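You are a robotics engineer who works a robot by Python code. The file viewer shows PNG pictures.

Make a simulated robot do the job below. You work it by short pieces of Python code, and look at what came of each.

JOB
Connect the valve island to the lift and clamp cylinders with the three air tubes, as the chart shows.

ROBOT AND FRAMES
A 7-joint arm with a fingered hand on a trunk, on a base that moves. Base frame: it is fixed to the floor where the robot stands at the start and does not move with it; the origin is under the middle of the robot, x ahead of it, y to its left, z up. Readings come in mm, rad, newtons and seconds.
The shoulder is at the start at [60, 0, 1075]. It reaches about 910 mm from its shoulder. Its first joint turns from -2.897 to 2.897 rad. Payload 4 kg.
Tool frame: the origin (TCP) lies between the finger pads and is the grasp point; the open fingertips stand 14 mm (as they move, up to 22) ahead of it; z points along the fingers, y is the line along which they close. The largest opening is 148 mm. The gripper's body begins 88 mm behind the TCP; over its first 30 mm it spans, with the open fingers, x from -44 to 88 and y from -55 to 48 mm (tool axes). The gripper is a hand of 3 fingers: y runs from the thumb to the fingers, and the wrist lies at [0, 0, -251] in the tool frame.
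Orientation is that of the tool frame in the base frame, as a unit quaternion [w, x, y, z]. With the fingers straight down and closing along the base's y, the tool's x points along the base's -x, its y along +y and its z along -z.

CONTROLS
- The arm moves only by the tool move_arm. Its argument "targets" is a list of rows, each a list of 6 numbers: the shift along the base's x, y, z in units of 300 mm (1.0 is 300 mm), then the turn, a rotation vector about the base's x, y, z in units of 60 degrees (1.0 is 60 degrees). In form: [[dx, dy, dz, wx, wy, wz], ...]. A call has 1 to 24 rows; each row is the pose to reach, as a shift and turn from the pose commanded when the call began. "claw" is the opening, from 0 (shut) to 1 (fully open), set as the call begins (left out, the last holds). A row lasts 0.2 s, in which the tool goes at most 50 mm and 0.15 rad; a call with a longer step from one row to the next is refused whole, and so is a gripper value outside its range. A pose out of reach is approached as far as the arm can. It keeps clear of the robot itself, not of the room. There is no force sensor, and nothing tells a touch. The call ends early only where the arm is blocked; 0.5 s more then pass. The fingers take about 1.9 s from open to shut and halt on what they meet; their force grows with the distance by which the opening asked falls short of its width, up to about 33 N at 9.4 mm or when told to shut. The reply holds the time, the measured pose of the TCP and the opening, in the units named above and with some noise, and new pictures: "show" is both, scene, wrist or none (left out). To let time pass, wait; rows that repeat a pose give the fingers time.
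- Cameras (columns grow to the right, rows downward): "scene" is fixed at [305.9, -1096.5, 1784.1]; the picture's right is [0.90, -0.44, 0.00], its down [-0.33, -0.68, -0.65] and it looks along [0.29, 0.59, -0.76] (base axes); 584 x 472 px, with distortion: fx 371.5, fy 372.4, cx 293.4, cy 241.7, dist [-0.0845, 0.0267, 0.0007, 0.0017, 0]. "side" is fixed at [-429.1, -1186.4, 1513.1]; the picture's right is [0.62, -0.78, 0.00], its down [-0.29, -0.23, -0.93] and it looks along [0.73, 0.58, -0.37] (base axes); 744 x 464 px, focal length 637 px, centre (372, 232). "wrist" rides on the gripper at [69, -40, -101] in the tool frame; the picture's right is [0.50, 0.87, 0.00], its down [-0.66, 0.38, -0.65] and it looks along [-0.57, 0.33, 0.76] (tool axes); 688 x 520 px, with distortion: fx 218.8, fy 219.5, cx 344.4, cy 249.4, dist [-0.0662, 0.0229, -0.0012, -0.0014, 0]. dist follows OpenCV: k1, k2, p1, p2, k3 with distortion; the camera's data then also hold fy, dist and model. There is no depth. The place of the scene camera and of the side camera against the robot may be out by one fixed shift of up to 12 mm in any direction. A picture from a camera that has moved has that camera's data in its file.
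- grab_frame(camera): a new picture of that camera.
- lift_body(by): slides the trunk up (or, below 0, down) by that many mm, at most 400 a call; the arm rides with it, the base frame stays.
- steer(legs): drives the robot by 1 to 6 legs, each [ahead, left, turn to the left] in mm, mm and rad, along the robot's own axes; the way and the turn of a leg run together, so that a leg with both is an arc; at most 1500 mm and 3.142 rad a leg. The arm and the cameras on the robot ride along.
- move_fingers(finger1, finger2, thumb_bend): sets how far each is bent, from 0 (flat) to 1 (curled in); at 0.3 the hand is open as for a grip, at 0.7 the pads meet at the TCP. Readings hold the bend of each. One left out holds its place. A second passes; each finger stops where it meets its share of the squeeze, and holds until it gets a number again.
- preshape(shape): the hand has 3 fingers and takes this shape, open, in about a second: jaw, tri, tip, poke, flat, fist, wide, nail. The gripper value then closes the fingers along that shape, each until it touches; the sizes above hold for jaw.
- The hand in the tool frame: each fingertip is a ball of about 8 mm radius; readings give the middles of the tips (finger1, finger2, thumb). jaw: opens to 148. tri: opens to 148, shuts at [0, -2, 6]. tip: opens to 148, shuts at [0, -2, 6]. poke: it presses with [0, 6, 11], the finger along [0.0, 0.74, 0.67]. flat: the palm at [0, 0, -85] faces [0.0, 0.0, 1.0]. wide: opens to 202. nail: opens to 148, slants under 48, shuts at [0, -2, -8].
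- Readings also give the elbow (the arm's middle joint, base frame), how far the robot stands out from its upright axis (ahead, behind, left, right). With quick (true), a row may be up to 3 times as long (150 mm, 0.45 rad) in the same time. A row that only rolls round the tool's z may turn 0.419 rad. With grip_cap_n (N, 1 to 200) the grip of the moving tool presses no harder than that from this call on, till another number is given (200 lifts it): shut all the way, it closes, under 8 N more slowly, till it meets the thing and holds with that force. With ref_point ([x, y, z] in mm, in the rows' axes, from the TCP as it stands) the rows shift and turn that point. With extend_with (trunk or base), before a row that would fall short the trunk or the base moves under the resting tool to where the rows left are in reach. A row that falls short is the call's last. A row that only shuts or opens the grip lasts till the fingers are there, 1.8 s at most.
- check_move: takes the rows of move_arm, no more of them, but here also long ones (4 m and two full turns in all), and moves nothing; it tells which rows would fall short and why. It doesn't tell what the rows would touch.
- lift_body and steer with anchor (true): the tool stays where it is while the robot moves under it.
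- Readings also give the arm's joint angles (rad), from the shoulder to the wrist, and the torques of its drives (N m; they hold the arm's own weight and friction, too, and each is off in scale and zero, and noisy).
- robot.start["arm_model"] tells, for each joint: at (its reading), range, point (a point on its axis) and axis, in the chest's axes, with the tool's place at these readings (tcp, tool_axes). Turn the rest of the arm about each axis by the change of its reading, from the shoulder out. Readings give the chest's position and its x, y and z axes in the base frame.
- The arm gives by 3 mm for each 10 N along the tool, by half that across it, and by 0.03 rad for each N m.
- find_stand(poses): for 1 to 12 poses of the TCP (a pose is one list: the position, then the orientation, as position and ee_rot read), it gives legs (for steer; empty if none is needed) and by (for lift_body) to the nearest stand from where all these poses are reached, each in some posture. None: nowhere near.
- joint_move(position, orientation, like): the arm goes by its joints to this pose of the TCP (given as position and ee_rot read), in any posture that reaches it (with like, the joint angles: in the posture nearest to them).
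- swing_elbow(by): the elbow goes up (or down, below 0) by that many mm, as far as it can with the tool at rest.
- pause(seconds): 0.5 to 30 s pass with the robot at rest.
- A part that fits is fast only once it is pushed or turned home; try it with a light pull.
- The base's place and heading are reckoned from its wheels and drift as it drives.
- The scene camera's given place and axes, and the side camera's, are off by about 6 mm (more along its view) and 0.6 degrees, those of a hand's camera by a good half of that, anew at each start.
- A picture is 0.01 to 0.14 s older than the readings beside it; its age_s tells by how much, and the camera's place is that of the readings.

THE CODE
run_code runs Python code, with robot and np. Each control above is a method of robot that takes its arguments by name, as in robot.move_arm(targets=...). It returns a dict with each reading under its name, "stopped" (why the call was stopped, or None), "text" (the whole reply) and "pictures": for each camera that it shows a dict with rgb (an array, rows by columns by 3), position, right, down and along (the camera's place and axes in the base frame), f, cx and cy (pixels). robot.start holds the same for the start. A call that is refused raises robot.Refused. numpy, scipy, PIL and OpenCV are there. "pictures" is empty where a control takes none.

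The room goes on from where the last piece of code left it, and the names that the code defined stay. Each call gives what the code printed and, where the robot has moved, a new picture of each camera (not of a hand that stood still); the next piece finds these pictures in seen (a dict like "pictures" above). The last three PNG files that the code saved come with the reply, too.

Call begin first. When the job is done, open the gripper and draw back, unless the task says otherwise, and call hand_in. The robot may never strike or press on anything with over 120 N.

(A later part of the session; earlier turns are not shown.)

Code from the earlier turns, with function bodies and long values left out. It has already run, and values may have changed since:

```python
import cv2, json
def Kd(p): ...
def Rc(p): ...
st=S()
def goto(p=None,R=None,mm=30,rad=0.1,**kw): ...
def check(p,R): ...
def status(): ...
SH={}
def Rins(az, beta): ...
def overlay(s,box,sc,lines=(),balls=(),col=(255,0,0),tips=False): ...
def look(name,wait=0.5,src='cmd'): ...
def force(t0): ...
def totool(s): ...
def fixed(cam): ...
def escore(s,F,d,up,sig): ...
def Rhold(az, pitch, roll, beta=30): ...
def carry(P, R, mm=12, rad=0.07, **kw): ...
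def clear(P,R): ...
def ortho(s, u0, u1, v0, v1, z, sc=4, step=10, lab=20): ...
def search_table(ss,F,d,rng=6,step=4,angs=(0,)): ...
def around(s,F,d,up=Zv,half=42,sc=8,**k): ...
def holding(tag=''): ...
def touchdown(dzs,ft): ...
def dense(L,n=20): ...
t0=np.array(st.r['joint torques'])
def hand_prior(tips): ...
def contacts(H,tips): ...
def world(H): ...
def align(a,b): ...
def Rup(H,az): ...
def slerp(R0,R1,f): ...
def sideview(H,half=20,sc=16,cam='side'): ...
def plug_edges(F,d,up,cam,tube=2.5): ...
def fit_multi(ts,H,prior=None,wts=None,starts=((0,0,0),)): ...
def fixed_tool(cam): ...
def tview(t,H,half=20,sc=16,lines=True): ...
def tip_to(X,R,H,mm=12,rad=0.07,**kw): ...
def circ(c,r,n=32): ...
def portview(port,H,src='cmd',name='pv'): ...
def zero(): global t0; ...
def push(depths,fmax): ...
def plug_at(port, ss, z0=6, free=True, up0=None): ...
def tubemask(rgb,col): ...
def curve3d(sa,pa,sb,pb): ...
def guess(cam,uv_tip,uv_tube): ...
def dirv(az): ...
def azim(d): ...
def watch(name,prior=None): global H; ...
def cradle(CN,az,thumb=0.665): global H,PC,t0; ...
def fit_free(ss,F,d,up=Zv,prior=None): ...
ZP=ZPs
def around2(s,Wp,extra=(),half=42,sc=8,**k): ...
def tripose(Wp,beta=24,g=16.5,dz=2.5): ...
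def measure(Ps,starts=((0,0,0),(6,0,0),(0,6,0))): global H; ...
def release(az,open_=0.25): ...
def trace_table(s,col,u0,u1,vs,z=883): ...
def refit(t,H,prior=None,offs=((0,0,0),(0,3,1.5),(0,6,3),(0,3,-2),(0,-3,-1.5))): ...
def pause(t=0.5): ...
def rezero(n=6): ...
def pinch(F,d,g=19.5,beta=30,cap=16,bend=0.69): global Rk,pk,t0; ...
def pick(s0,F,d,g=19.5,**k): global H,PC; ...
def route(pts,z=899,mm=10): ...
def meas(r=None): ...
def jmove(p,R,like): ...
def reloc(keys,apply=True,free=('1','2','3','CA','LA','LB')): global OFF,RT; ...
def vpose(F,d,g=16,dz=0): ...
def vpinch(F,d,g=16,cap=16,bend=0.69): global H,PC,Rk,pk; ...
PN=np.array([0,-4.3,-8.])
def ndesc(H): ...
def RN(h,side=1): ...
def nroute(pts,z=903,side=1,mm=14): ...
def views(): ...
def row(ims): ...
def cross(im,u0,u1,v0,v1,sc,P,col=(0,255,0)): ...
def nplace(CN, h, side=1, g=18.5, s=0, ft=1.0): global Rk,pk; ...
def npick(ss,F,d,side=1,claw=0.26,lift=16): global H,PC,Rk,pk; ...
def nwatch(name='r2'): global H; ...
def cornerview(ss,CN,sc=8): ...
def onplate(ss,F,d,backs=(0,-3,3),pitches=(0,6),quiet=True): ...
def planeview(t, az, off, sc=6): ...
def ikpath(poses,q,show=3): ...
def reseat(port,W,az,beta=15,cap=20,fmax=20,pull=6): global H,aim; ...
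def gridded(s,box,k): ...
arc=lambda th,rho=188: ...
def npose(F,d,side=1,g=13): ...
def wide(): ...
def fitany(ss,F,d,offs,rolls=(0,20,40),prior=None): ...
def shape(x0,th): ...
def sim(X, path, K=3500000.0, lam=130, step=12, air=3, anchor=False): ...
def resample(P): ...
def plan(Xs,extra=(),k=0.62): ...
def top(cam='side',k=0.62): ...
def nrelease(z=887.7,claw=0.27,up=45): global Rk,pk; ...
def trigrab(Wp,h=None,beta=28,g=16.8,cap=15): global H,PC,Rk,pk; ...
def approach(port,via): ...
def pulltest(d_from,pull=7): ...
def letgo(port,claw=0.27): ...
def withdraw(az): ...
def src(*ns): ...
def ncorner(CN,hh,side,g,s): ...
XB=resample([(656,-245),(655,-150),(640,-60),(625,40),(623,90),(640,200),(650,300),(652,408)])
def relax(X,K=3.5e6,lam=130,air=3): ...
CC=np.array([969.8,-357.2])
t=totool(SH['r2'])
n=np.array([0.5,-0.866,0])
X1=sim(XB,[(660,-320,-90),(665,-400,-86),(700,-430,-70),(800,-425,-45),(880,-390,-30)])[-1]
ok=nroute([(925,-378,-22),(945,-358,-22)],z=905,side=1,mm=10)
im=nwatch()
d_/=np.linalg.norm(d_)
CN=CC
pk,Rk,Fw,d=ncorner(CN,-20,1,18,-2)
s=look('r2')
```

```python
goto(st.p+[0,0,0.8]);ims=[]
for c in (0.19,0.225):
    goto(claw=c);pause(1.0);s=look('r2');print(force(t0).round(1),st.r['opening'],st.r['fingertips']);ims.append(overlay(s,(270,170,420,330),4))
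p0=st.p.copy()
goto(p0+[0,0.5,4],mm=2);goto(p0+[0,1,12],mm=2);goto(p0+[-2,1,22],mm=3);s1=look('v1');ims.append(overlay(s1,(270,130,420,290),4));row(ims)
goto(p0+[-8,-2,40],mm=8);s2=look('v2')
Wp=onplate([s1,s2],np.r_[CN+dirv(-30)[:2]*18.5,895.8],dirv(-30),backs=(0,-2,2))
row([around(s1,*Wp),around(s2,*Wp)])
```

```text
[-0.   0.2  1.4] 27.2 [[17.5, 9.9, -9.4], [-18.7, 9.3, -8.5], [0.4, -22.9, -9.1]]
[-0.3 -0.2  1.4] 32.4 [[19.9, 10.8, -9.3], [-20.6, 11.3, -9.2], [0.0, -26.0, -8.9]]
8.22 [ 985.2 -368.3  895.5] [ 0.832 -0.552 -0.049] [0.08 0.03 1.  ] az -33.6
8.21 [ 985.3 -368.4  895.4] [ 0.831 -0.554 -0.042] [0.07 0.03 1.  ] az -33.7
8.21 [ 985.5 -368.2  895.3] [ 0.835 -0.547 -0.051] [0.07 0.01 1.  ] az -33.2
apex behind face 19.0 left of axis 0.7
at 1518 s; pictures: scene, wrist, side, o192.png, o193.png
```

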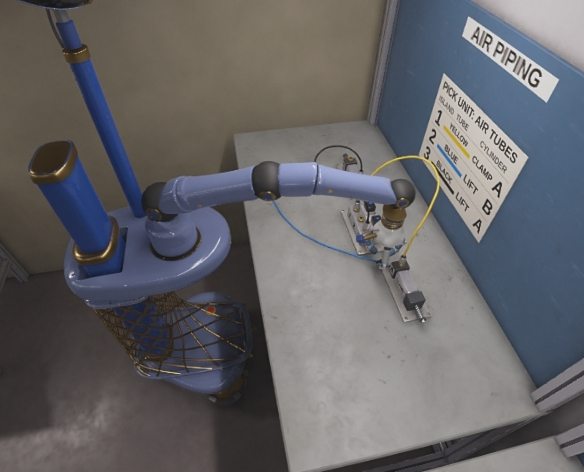

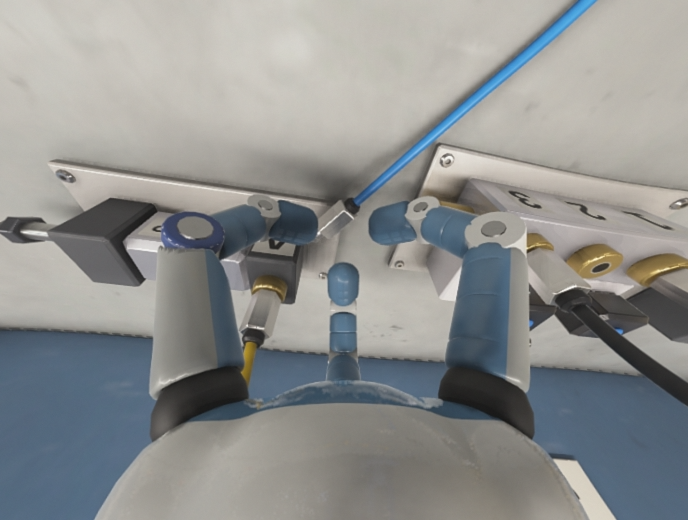

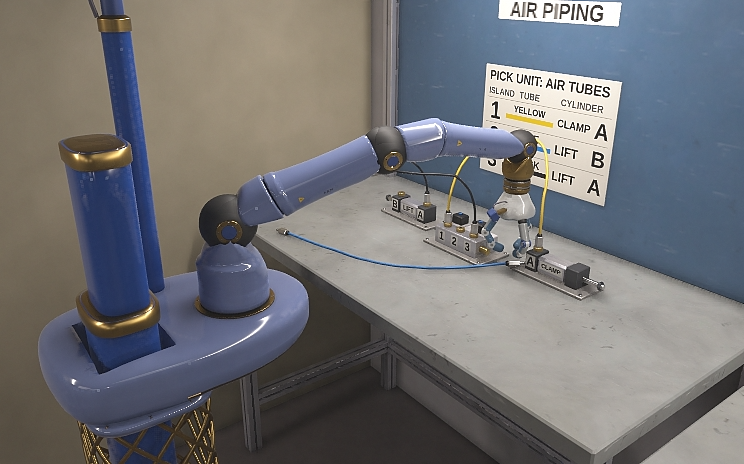

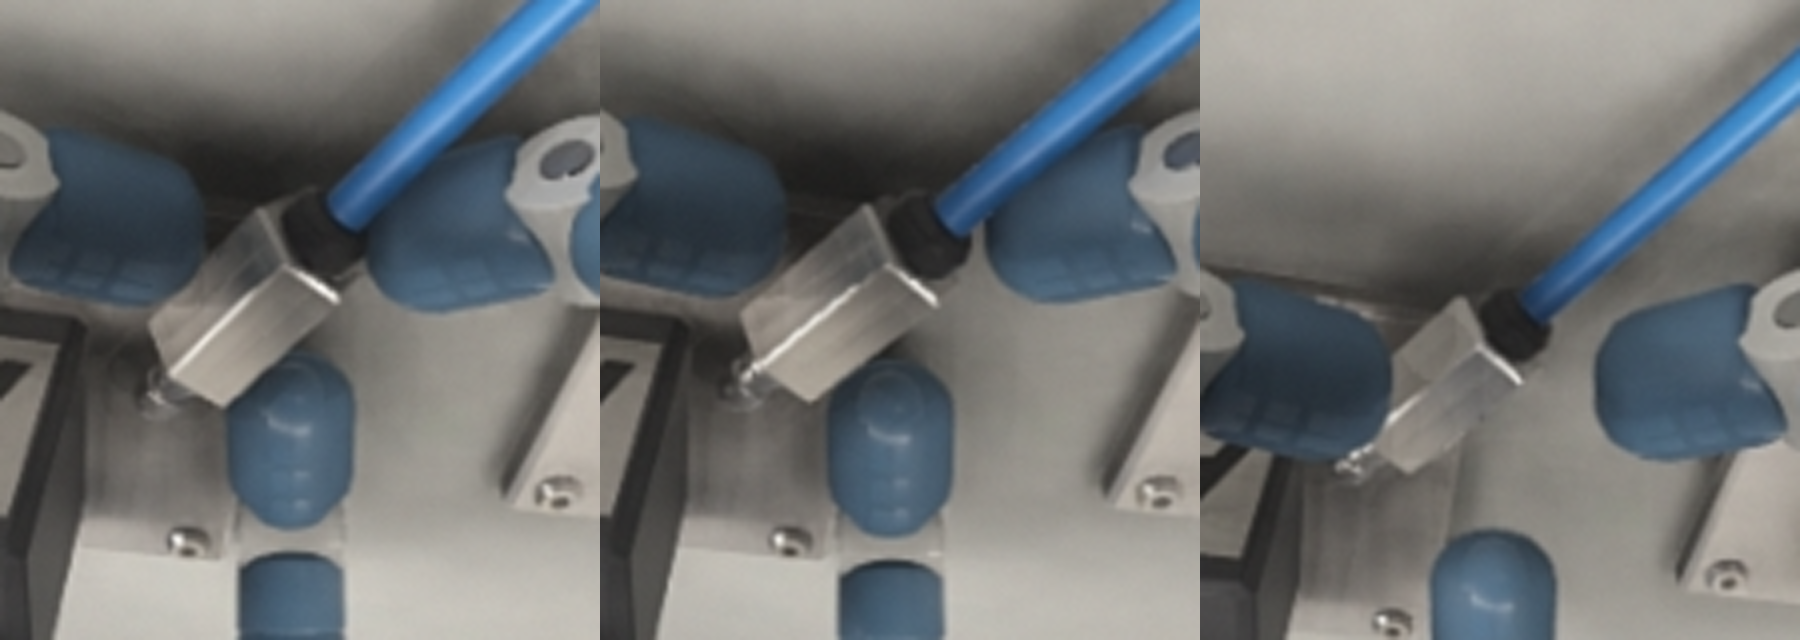

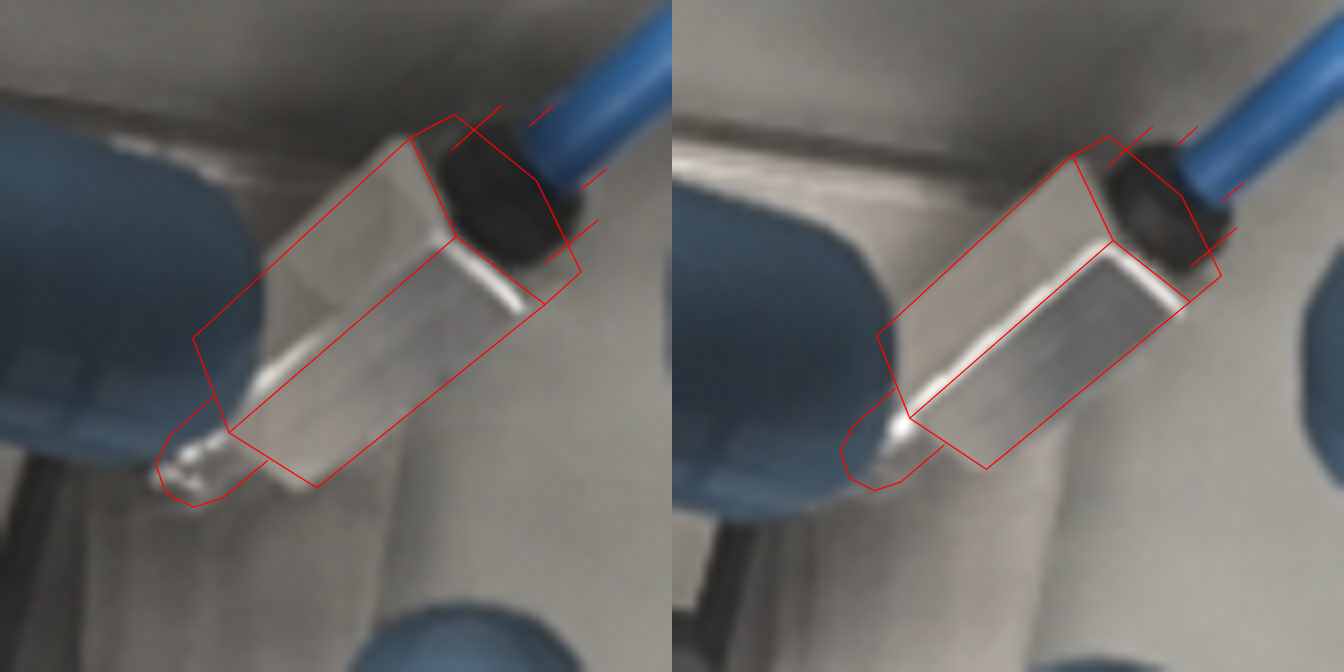

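```python
X2=relax(sim(X1,[(925,-378,-22),(945,-358,-22),(974.5,-361,-21)])[-1])
ims=[]
for path in ([(940,-350,-35),(850,-340,-55),(850,-200,-65),(870,-100,-55),(900,-95,-35),(921,-109,-28)],
             [(940,-350,-35),(850,-340,-70),(850,-200,-90),(870,-90,-90),(890,-85,-45),(921,-109,-28)],
             [(940,-350,-35),(780,-330,-50),(760,-180,-70),(800,-110,-45),(870,-85,-30),(921,-109,-28)],
             [(940,-350,-35),(850,-340,-45),(850,-200,-30),(870,-110,-25),(900,-98,-25),(921,-109,-28)]):
    Xs=sim(X2,path);print([int(X[:,0].min()) for X in Xs],[int(X[:,1].max()) for X in Xs]);Xr=relax(Xs[-1]);ims.append(plan(Xs,[Xr]))
row(ims[:2]);row(ims[2:]);row([top('side')])
```

```text
released at [ 974. -363.] heading -28.9 far [644. 166.] min u 644.0
[644, 641, 612, 553, 541, 542, 548] [165, 179, 211, 218, 218, 217, 218]
released at [ 924. -108.] heading -6.7 far [655. 219.] min u 550.0
[644, 641, 608, 554, 542, 531, 540] [165, 179, 210, 217, 217, 217, 218]
released at [ 923. -108.] heading -12.8 far [652. 221.] min u 541.0
[644, 641, 571, 492, 493, 517, 546] [165, 179, 225, 229, 229, 229, 239]
released at [ 923. -108.] heading -15.3 far [655. 245.] min u 548.0
[644, 641, 617, 567, 553, 554, 558] [165, 179, 210, 216, 216, 215, 215]
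released at [ 924. -108.] heading 0.1 far [655. 216.] min u 559.0
at 1518 s; pictures: o194.png, o195.png, o196.png
```

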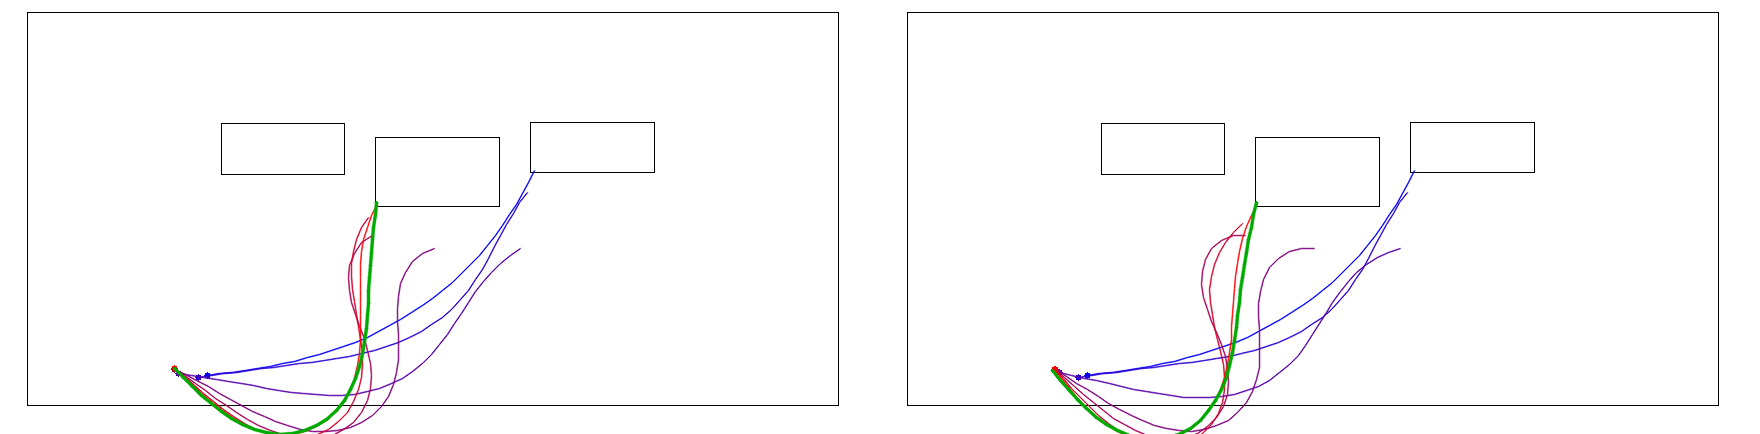

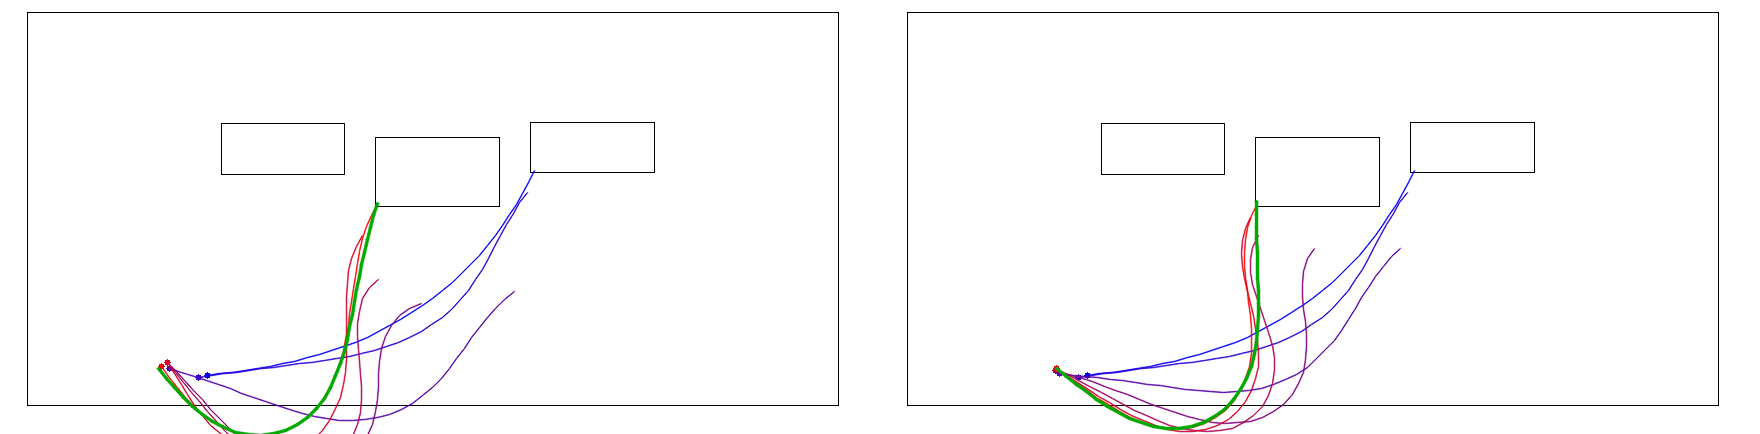

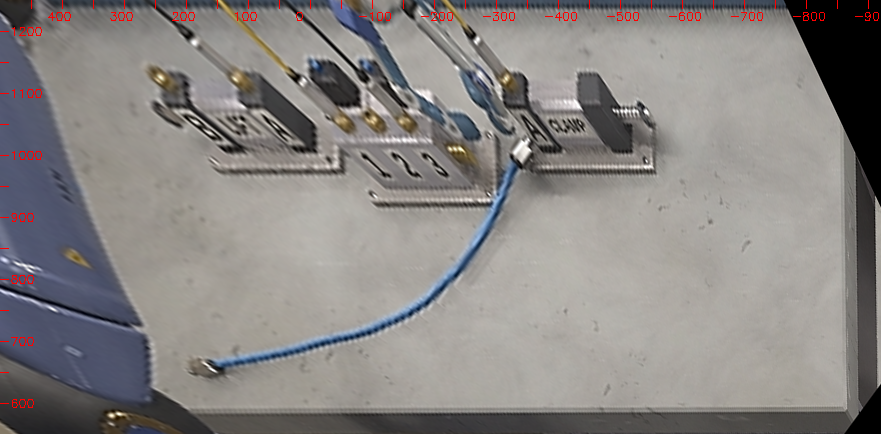

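```python
goto(p0+[0,0.5,20],mm=8);goto(p0+[0,0.5,8],mm=4);zero();goto(p0+[0,0,3],mm=3);pause();print(force(t0).round(1));goto(p0+[0,0,0.2],mm=2);pause();print(force(t0).round(1))
goto(claw=0.0,grip_cap_n=5);pause(1.0);print(force(t0).round(1),st.r['fingertips'],st.r['opening'])
goto(st.p+[0,0,7],mm=4);PC=PN.copy()
H=(np.array([-13.,-6,-8.5]),np.array([-1.,0,0]),np.array([0,0,-1.]))
row([nwatch()])
```

```text
[ 0.1 -0.  -0.1]
[ 0.1  0.1 -0.2]
[-0.1  0.5  1. ] [[12.7, 9.1, -9.7], [-12.7, 8.6, -9.5], [-0.2, -18.9, -8.3]] 19.7
8.6 F [-15.7  -6.1 -10.2] d [-0.994 -0.083  0.064] up [-0.08  0.16 -0.98] 19.0 [[12.7, 9.1, -9.7], [-12.6, 8.3, -10.6], [-0.2, -18.9, -8.3]]
at 1527 s; pictures: scene, wrist, side, o197.png
```

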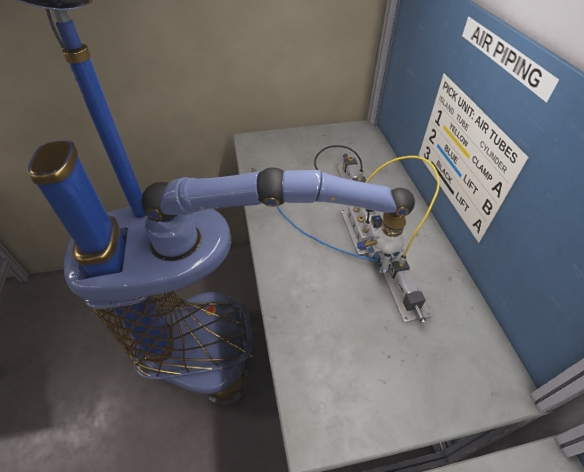

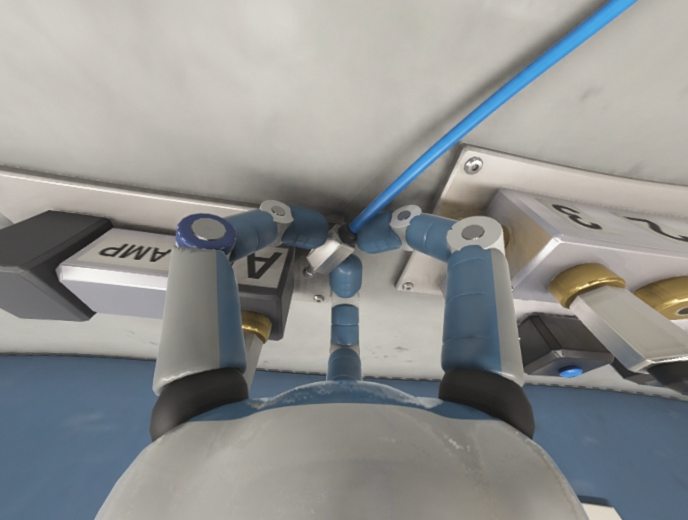

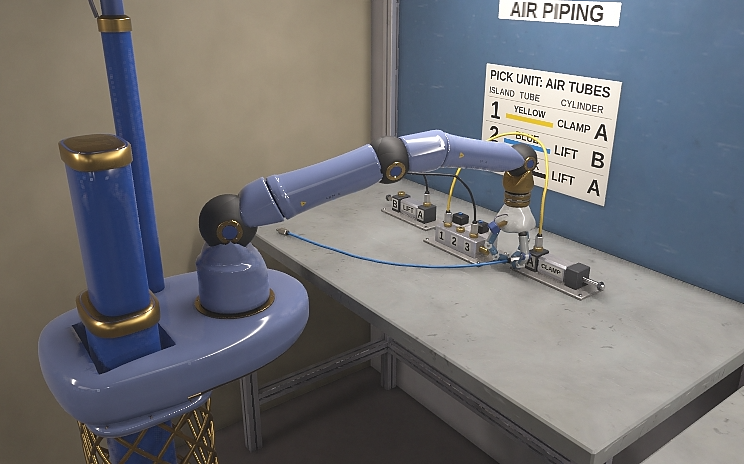

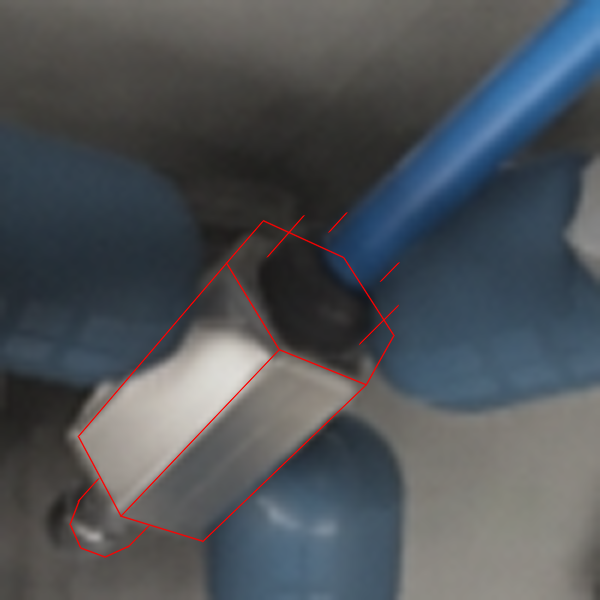

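```python
def nroute2(pts,z,side=1,mm=10,lim=16):
    for u,v,h in pts:
        carry((u,v,z),RN(h,side),mm=mm,rad=0.07)
        print((u,v,h),st.r['opening'],end='; ')
        if st.r['opening']<lim: print('grip lost?');return False
    print();return True
ok=nroute2([(945,-360,-22)],901,mm=6)
if ok: ok=nroute2([(900,-390,-30),(850,-410,-40)],895,mm=8)
im=nwatch()
if ok: nrelease(claw=0.26)
row([im,top('side')])
```

```text
(945, -360, -22) 18.9; 
(900, -390, -30) 18.9; (850, -410, -40) 19.0; 
8.4 F [-15.4  -6.6 -11.1] d [-0.995 -0.089  0.038] up [-0.05  0.13 -0.99] 19.0 [[12.7, 9.1, -9.7], [-11.7, 8.9, -10.0], [-0.2, -18.9, -8.3]]
3 [ 0.2  0.  -0.2]; 1.5 [ 0.1 -0.1 -0.5]; 0.5 [ 0.1  0.  -0.4]; -0.5 [ 0.1  0.  -0.1]; -1.5 [-0.   0.1  0.3]; -2.5 [-0.2  0.2  3.2];
at 1544 s; pictures: scene, wrist, side, o198.png
```

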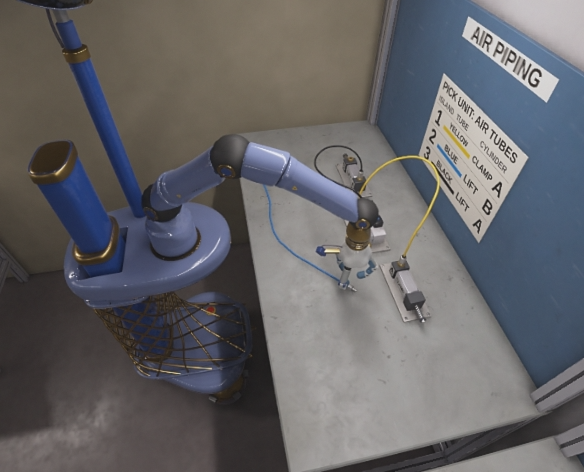

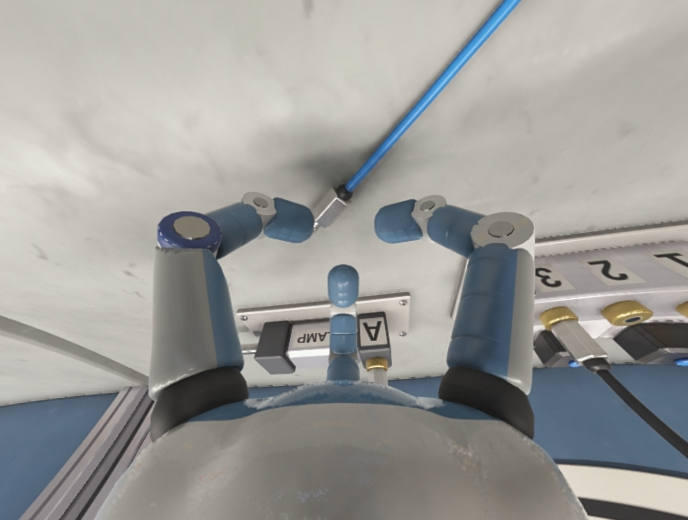

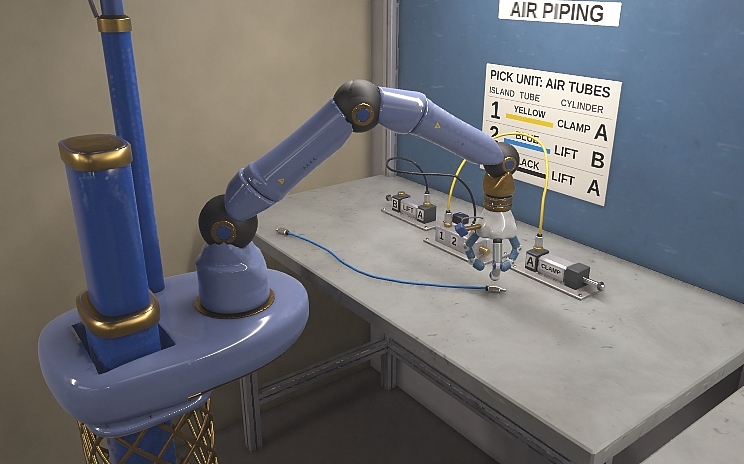

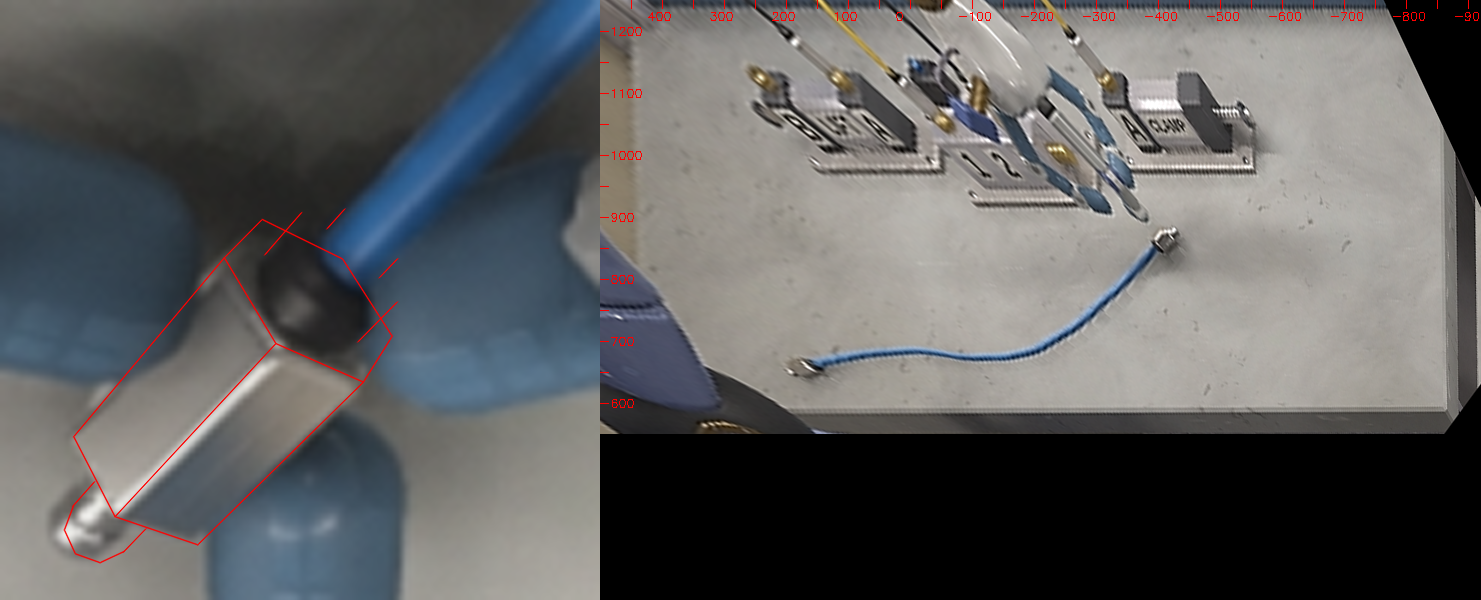

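```python
X3=resample([(652,178),(672,100),(680,0),(672,-100),(678,-180),(715,-260),(780,-335),(853,-412)])
ims=[]
for tail in ([(680,280,85),(700,380,85)],[(700,260,75),(760,370,75)],[(700,280,80),(740,400,85)]):
    Xa=relax(sim(X3,tail)[-1]);Xb=Xa[::-1].copy();n0=Xb[0];hh=np.degrees(np.arctan2(*(Xb[0]-Xb[1])[::-1]));print('near',n0.round(),hh.round())
    for path in ([(n0[0]+60,n0[1]+10,-65),(850,-170,-45),(885,-100,-35),(921,-109,-28)],):
        Xs=sim(Xb,path);print([int(X[:,0].min()) for X in Xs],[int(X[:,1].max()) for X in Xs]);Xr=relax(Xs[-1]);ims.append(plan(Xs,[Xr,X3]))
row(ims[:2]);row(ims[2:])
```

```text
length 655.0
released at [699. 380.] heading 88.4 far [ 780. -268.] min u 698.0
near [ 780. -268.] -78.0
[697, 698, 668, 652, 661] [380, 372, 406, 408, 409]
released at [ 921. -109.] heading -23.8 far [704. 410.] min u 662.0
released at [759. 370.] heading 79.3 far [ 782. -279.] min u 734.0
near [ 782. -279.] -80.0
[733, 735, 673, 659, 673] [370, 365, 394, 396, 396]
released at [ 921. -109.] heading -22.3 far [769. 397.] min u 674.0
released at [740. 400.] heading 86.0 far [ 777. -252.] min u 731.0
near [ 777. -252.] -81.0
[731, 732, 694, 673, 687] [400, 395, 420, 423, 424]
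released at [ 921. -110.] heading -25.3 far [746. 425.] min u 688.0
at 1544 s; pictures: o199.png, o200.png
```

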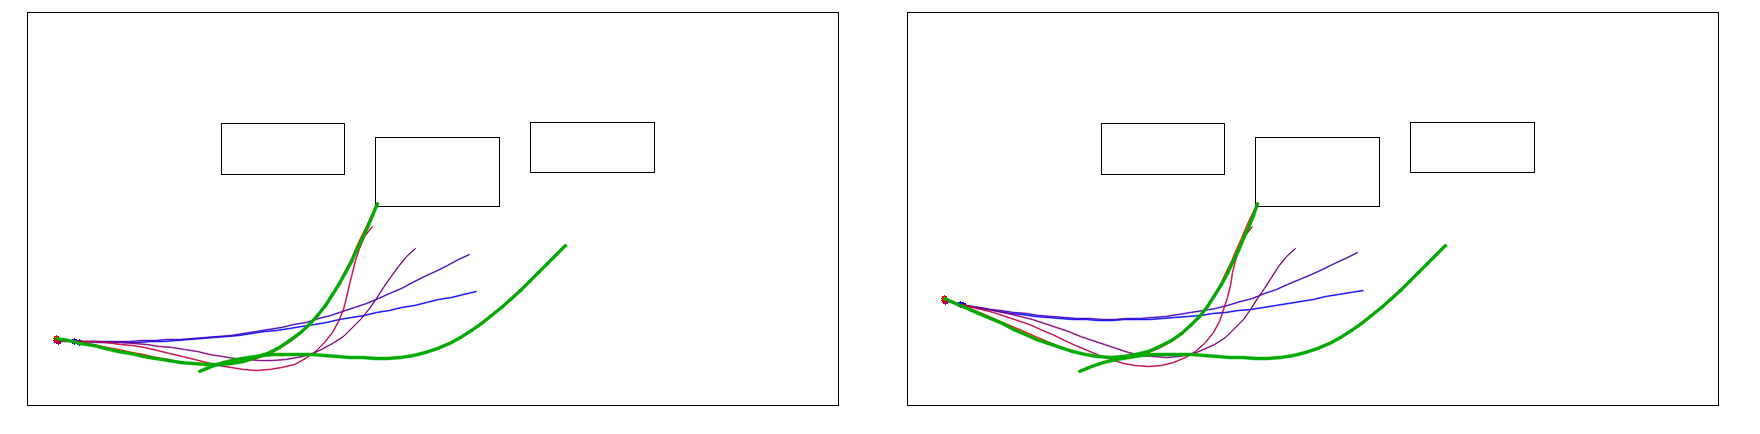

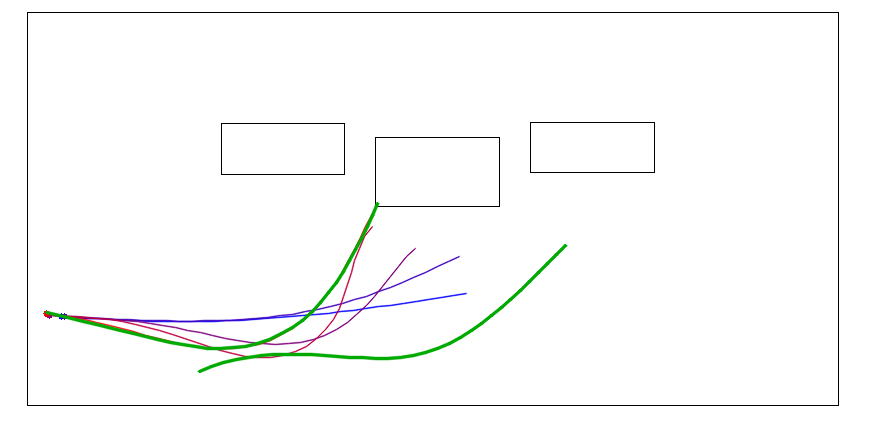

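```python
goto(np.array([780,-380,970.]),Rins(210,0),mm=25,rad=0.13,claw=0.3);goto(np.array([690,-200,970.]),Rins(190,0),mm=30);goto(np.array([665,150,960.]),Rins(190,0),mm=30)
s0=look('v0');status()
F,d=search_table([s0],np.array([650,188,ZP]),dirv(103),rng=14,angs=(-8,0,8))
row([around(s0,F,d)])
```

```text
t 1550.6 p [663.3 150.9 959.9] err [-1.7  0.9 -0.1] rot err deg [-0.25  0.03 -0.09] 
 q [-0.36, 0.426, 0.553, 1.841, -0.272, 0.955, 0.852] elbow [ 511.  -85. 1373.] 
 open 46.8 [0.62, 0.62, 0.51] [[25.3, 14.8, -8.2], [-26.8, 15.6, -7.7], [0.2, -30.4, -7.3]]
score 8.2 [642.9 177.7 887.7] az 107.9
at 1551 s; pictures: scene, wrist, side, o201.png
```

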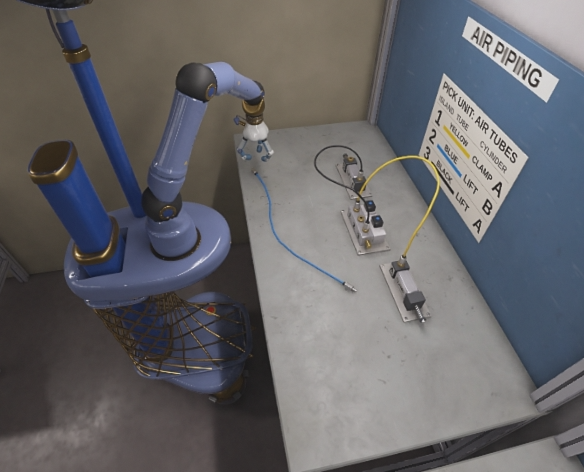

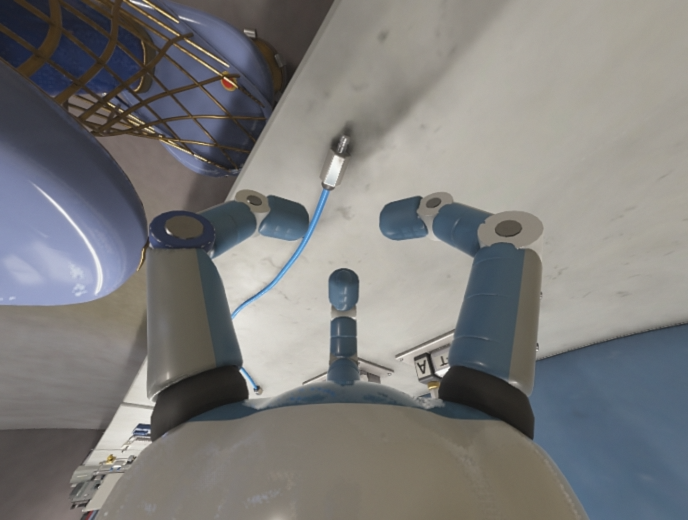

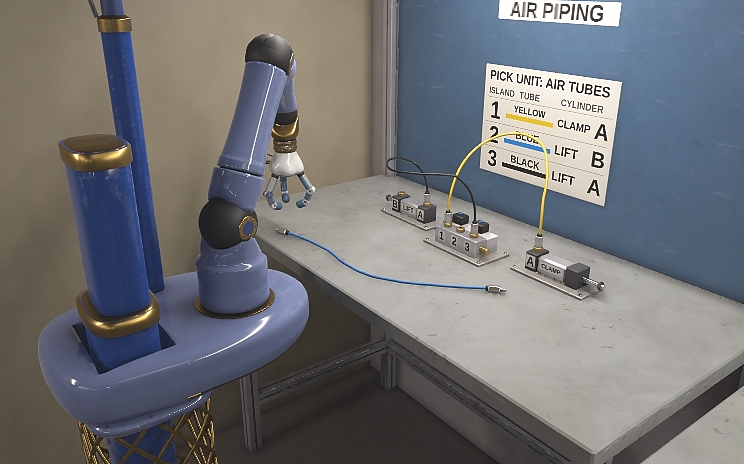

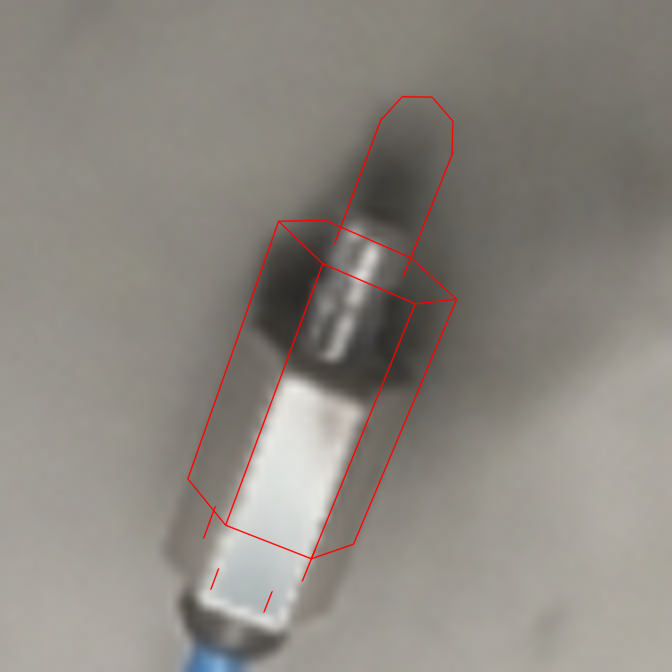

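```python
F,d=search_table([s0],F-d*10,d,rng=4,angs=(0,))
row([around(s0,F,d)])
```

```text
score 9.8 [645.9 168.1 887.7] az 108.2
at 1551 s; pictures: o202.png
```

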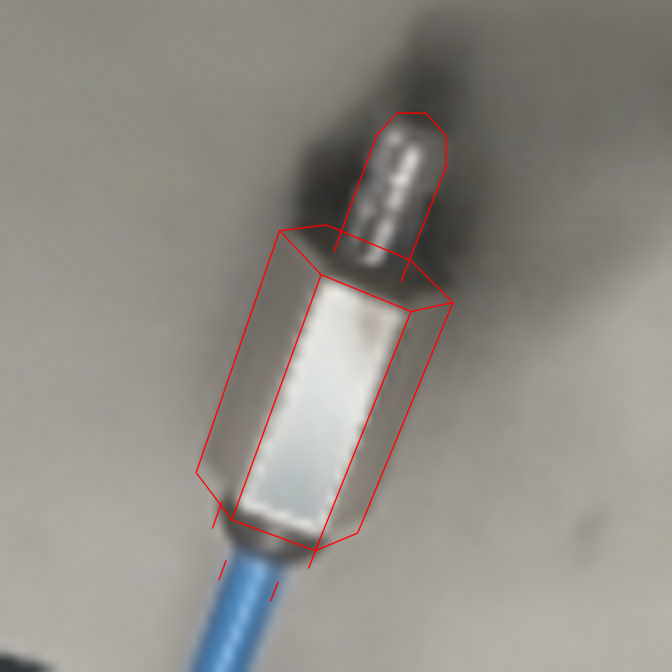

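```python
ims=npick([s0],F,d,-1,claw=0.26,lift=12)
if st.r['opening']>19:
    print(check(np.array([692,372,878.]),RN(86,-1))[:200])
    ok=nroute([(670,260,90),(692,372,86)],z=898,side=-1,mm=12);ims.append(nwatch())
    if ok: nrelease(claw=0.26)
row(ims);row([top('side'),top('scene')])
```

```text
score 9.8 [644.9 168.6 887.7] az 108.9
1 [ 0.1 -0.   0. ]; 0 [ 0.1 -0.1  0.2]; -0.5 [-0.  -0.1  0.4]; -1 [-0.  -0.1  0.4]; -1.5 [0.1 0.  0.8]; -2 [0.4 0.7 2.6]; 
[ 0.3 -0.2  1.3] [[14.8, 8.8, -8.0], [-15.2, 11.2, -9.6], [0.2, -20.8, -8.3]] 23.7
9.8 F [13.2 -7.2 -7.4] d [ 0.993 -0.111 -0.043] up [-0.04  0.04 -1.  ] 23.7 [[14.9, 7.7, -8.6], [-16.7, 8.1, -9.0], [0.2, -20.8, -8.3]]
every row is in reach
fingertips at the last pose, as now bent (base frame): [[780.0, 195.0, 888.0], [769.0, 166.0, 888.0], [747.0, 190.0, 888.0]]
(670, 260, 90) 23.7; (692, 372, 86) 22.0; 
9.6 F [13.8 -7.5 -8.2] d [ 0.979 -0.198 -0.056] up [-0.07 -0.07 -0.99] 22.0 [[14.0, 9.0, -9.0], [-15.4, 9.4, -8.5], [0.1, -21.5, -8.0]]
3 [-0.  -0.1  0.1]; 1.5 [ 0.1 -0.1 -0.1]; 0.5 [0.1 0.2 0.1]; -0.5 [0.  0.1 0.1]; -1.5 [ 0.  -0.1  0.1]; -2.5 [0.  0.1 2.2];
at 1582 s; pictures: scene, wrist, side, o203.png, o204.png
```

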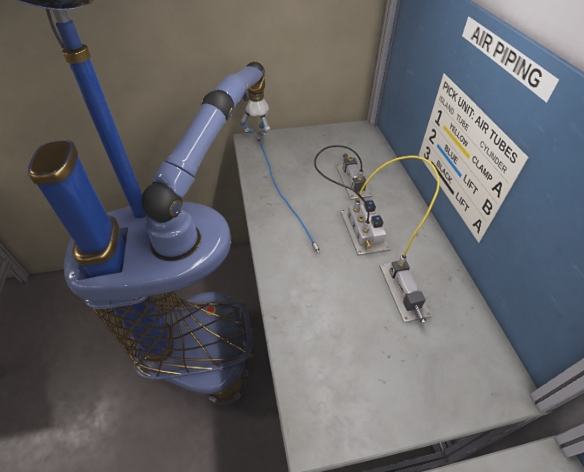

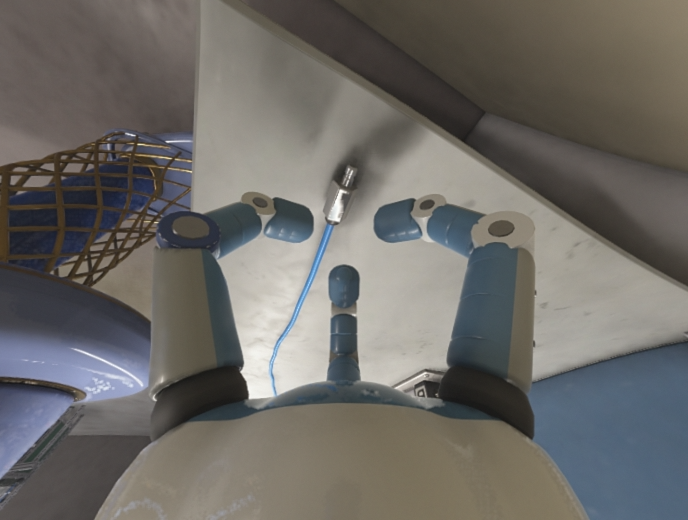

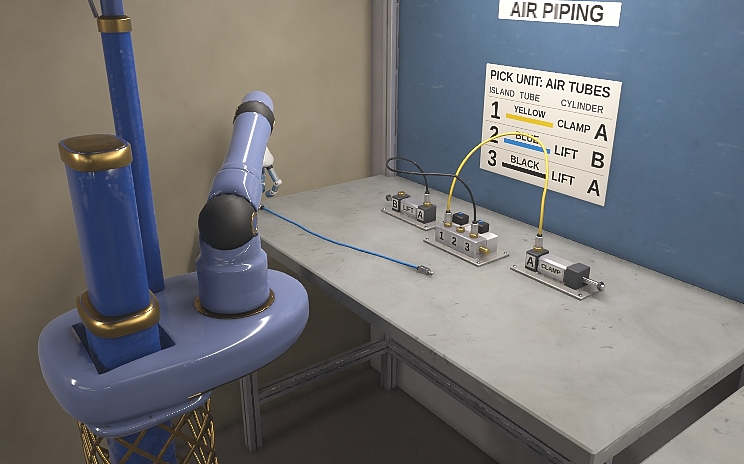

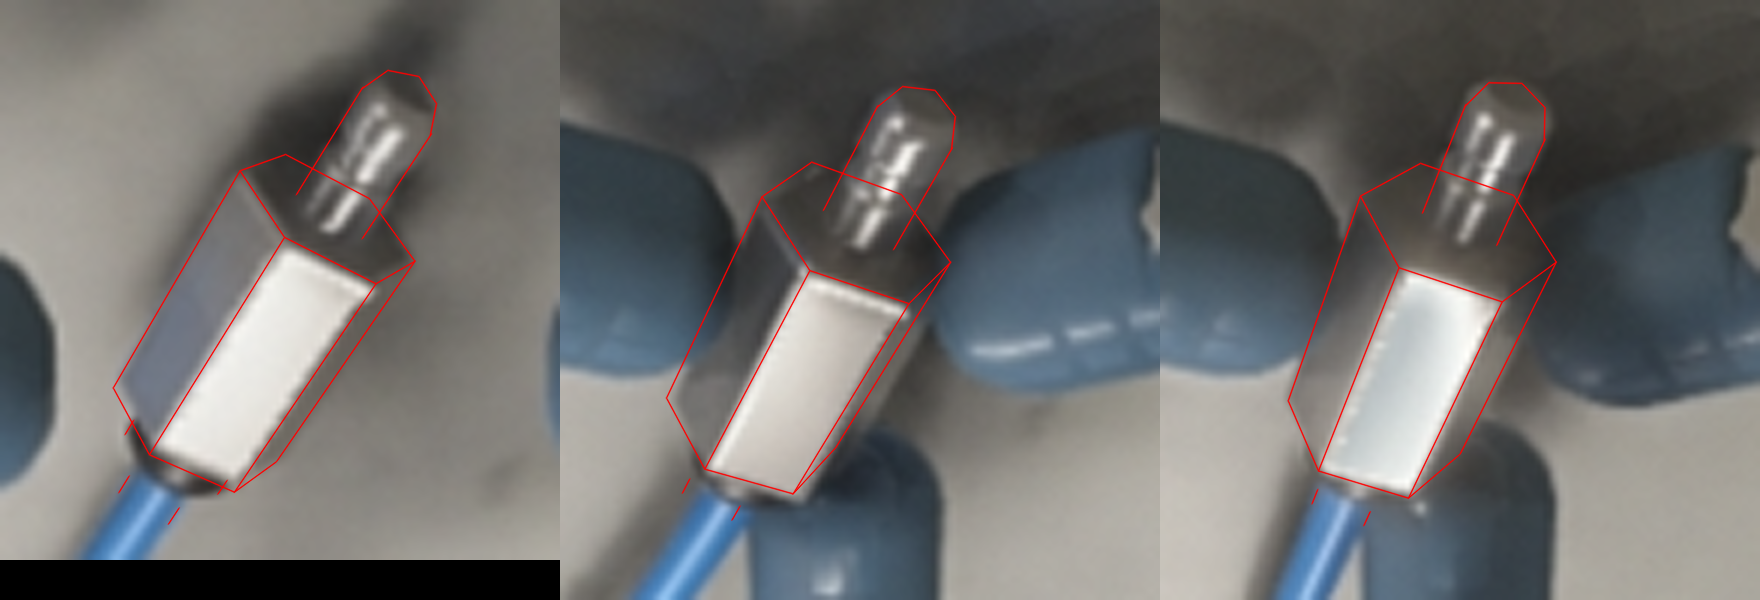

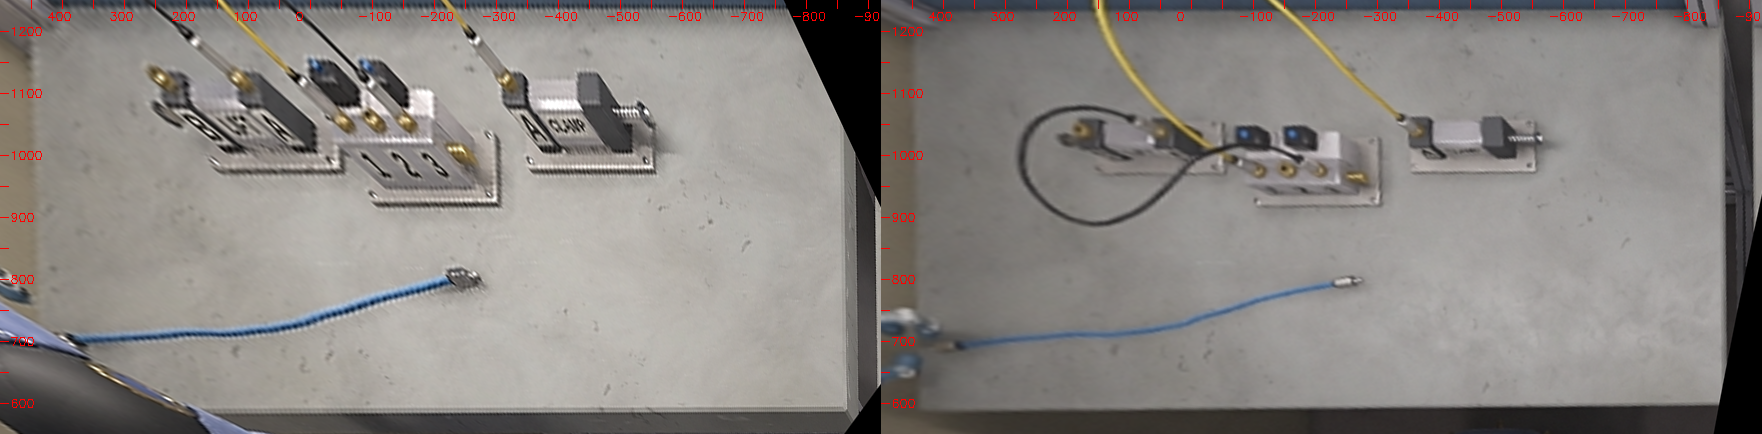

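```python
goto(np.array([680,200,970.]),Rins(185,0),mm=30,claw=0.3);goto(np.array([690,-220,970.]),Rins(185,0),mm=35);goto(np.array([795,-270,955.]),Rins(185,0),mm=25)
s0=look('v0')
F,d=search_table([s0],np.array([797,-265,ZP]),dirv(-83),rng=10,angs=(-6,0,6))
X4=resample([(796,-252),(770,-130),(728,0),(712,100),(708,200),(693,380)])
ims=[around(s0,F,d)]
for path in ([(840,-215,-62),(855,-140,-48),(880,-100,-35),(900,-98,-30),(921,-109,-28)],[(840,-215,-70),(855,-140,-65),(875,-80,-55),(900,-85,-40),(921,-109,-30)]):
    Xs=sim(X4,path);print([int(X[:,0].min()) for X in Xs],[int(X[:,1].max()) for X in Xs]);Xr=relax(Xs[-1]);ims.append(plan(Xs,[Xr]))
row(ims)
```

```text
score 8.9 [ 793.6 -264.   887.7] az -83.1
length 644.0
[691, 693, 663, 660, 663, 672] [391, 405, 428, 429, 429, 429]
released at [ 921. -110.] heading -27.5 far [700. 429.] min u 673.0
[691, 693, 658, 636, 643, 666] [391, 406, 435, 441, 441, 440]
released at [ 921. -110.] heading -34.4 far [704. 441.] min u 667.0
at 1588 s; pictures: scene, wrist, side, o205.png
```

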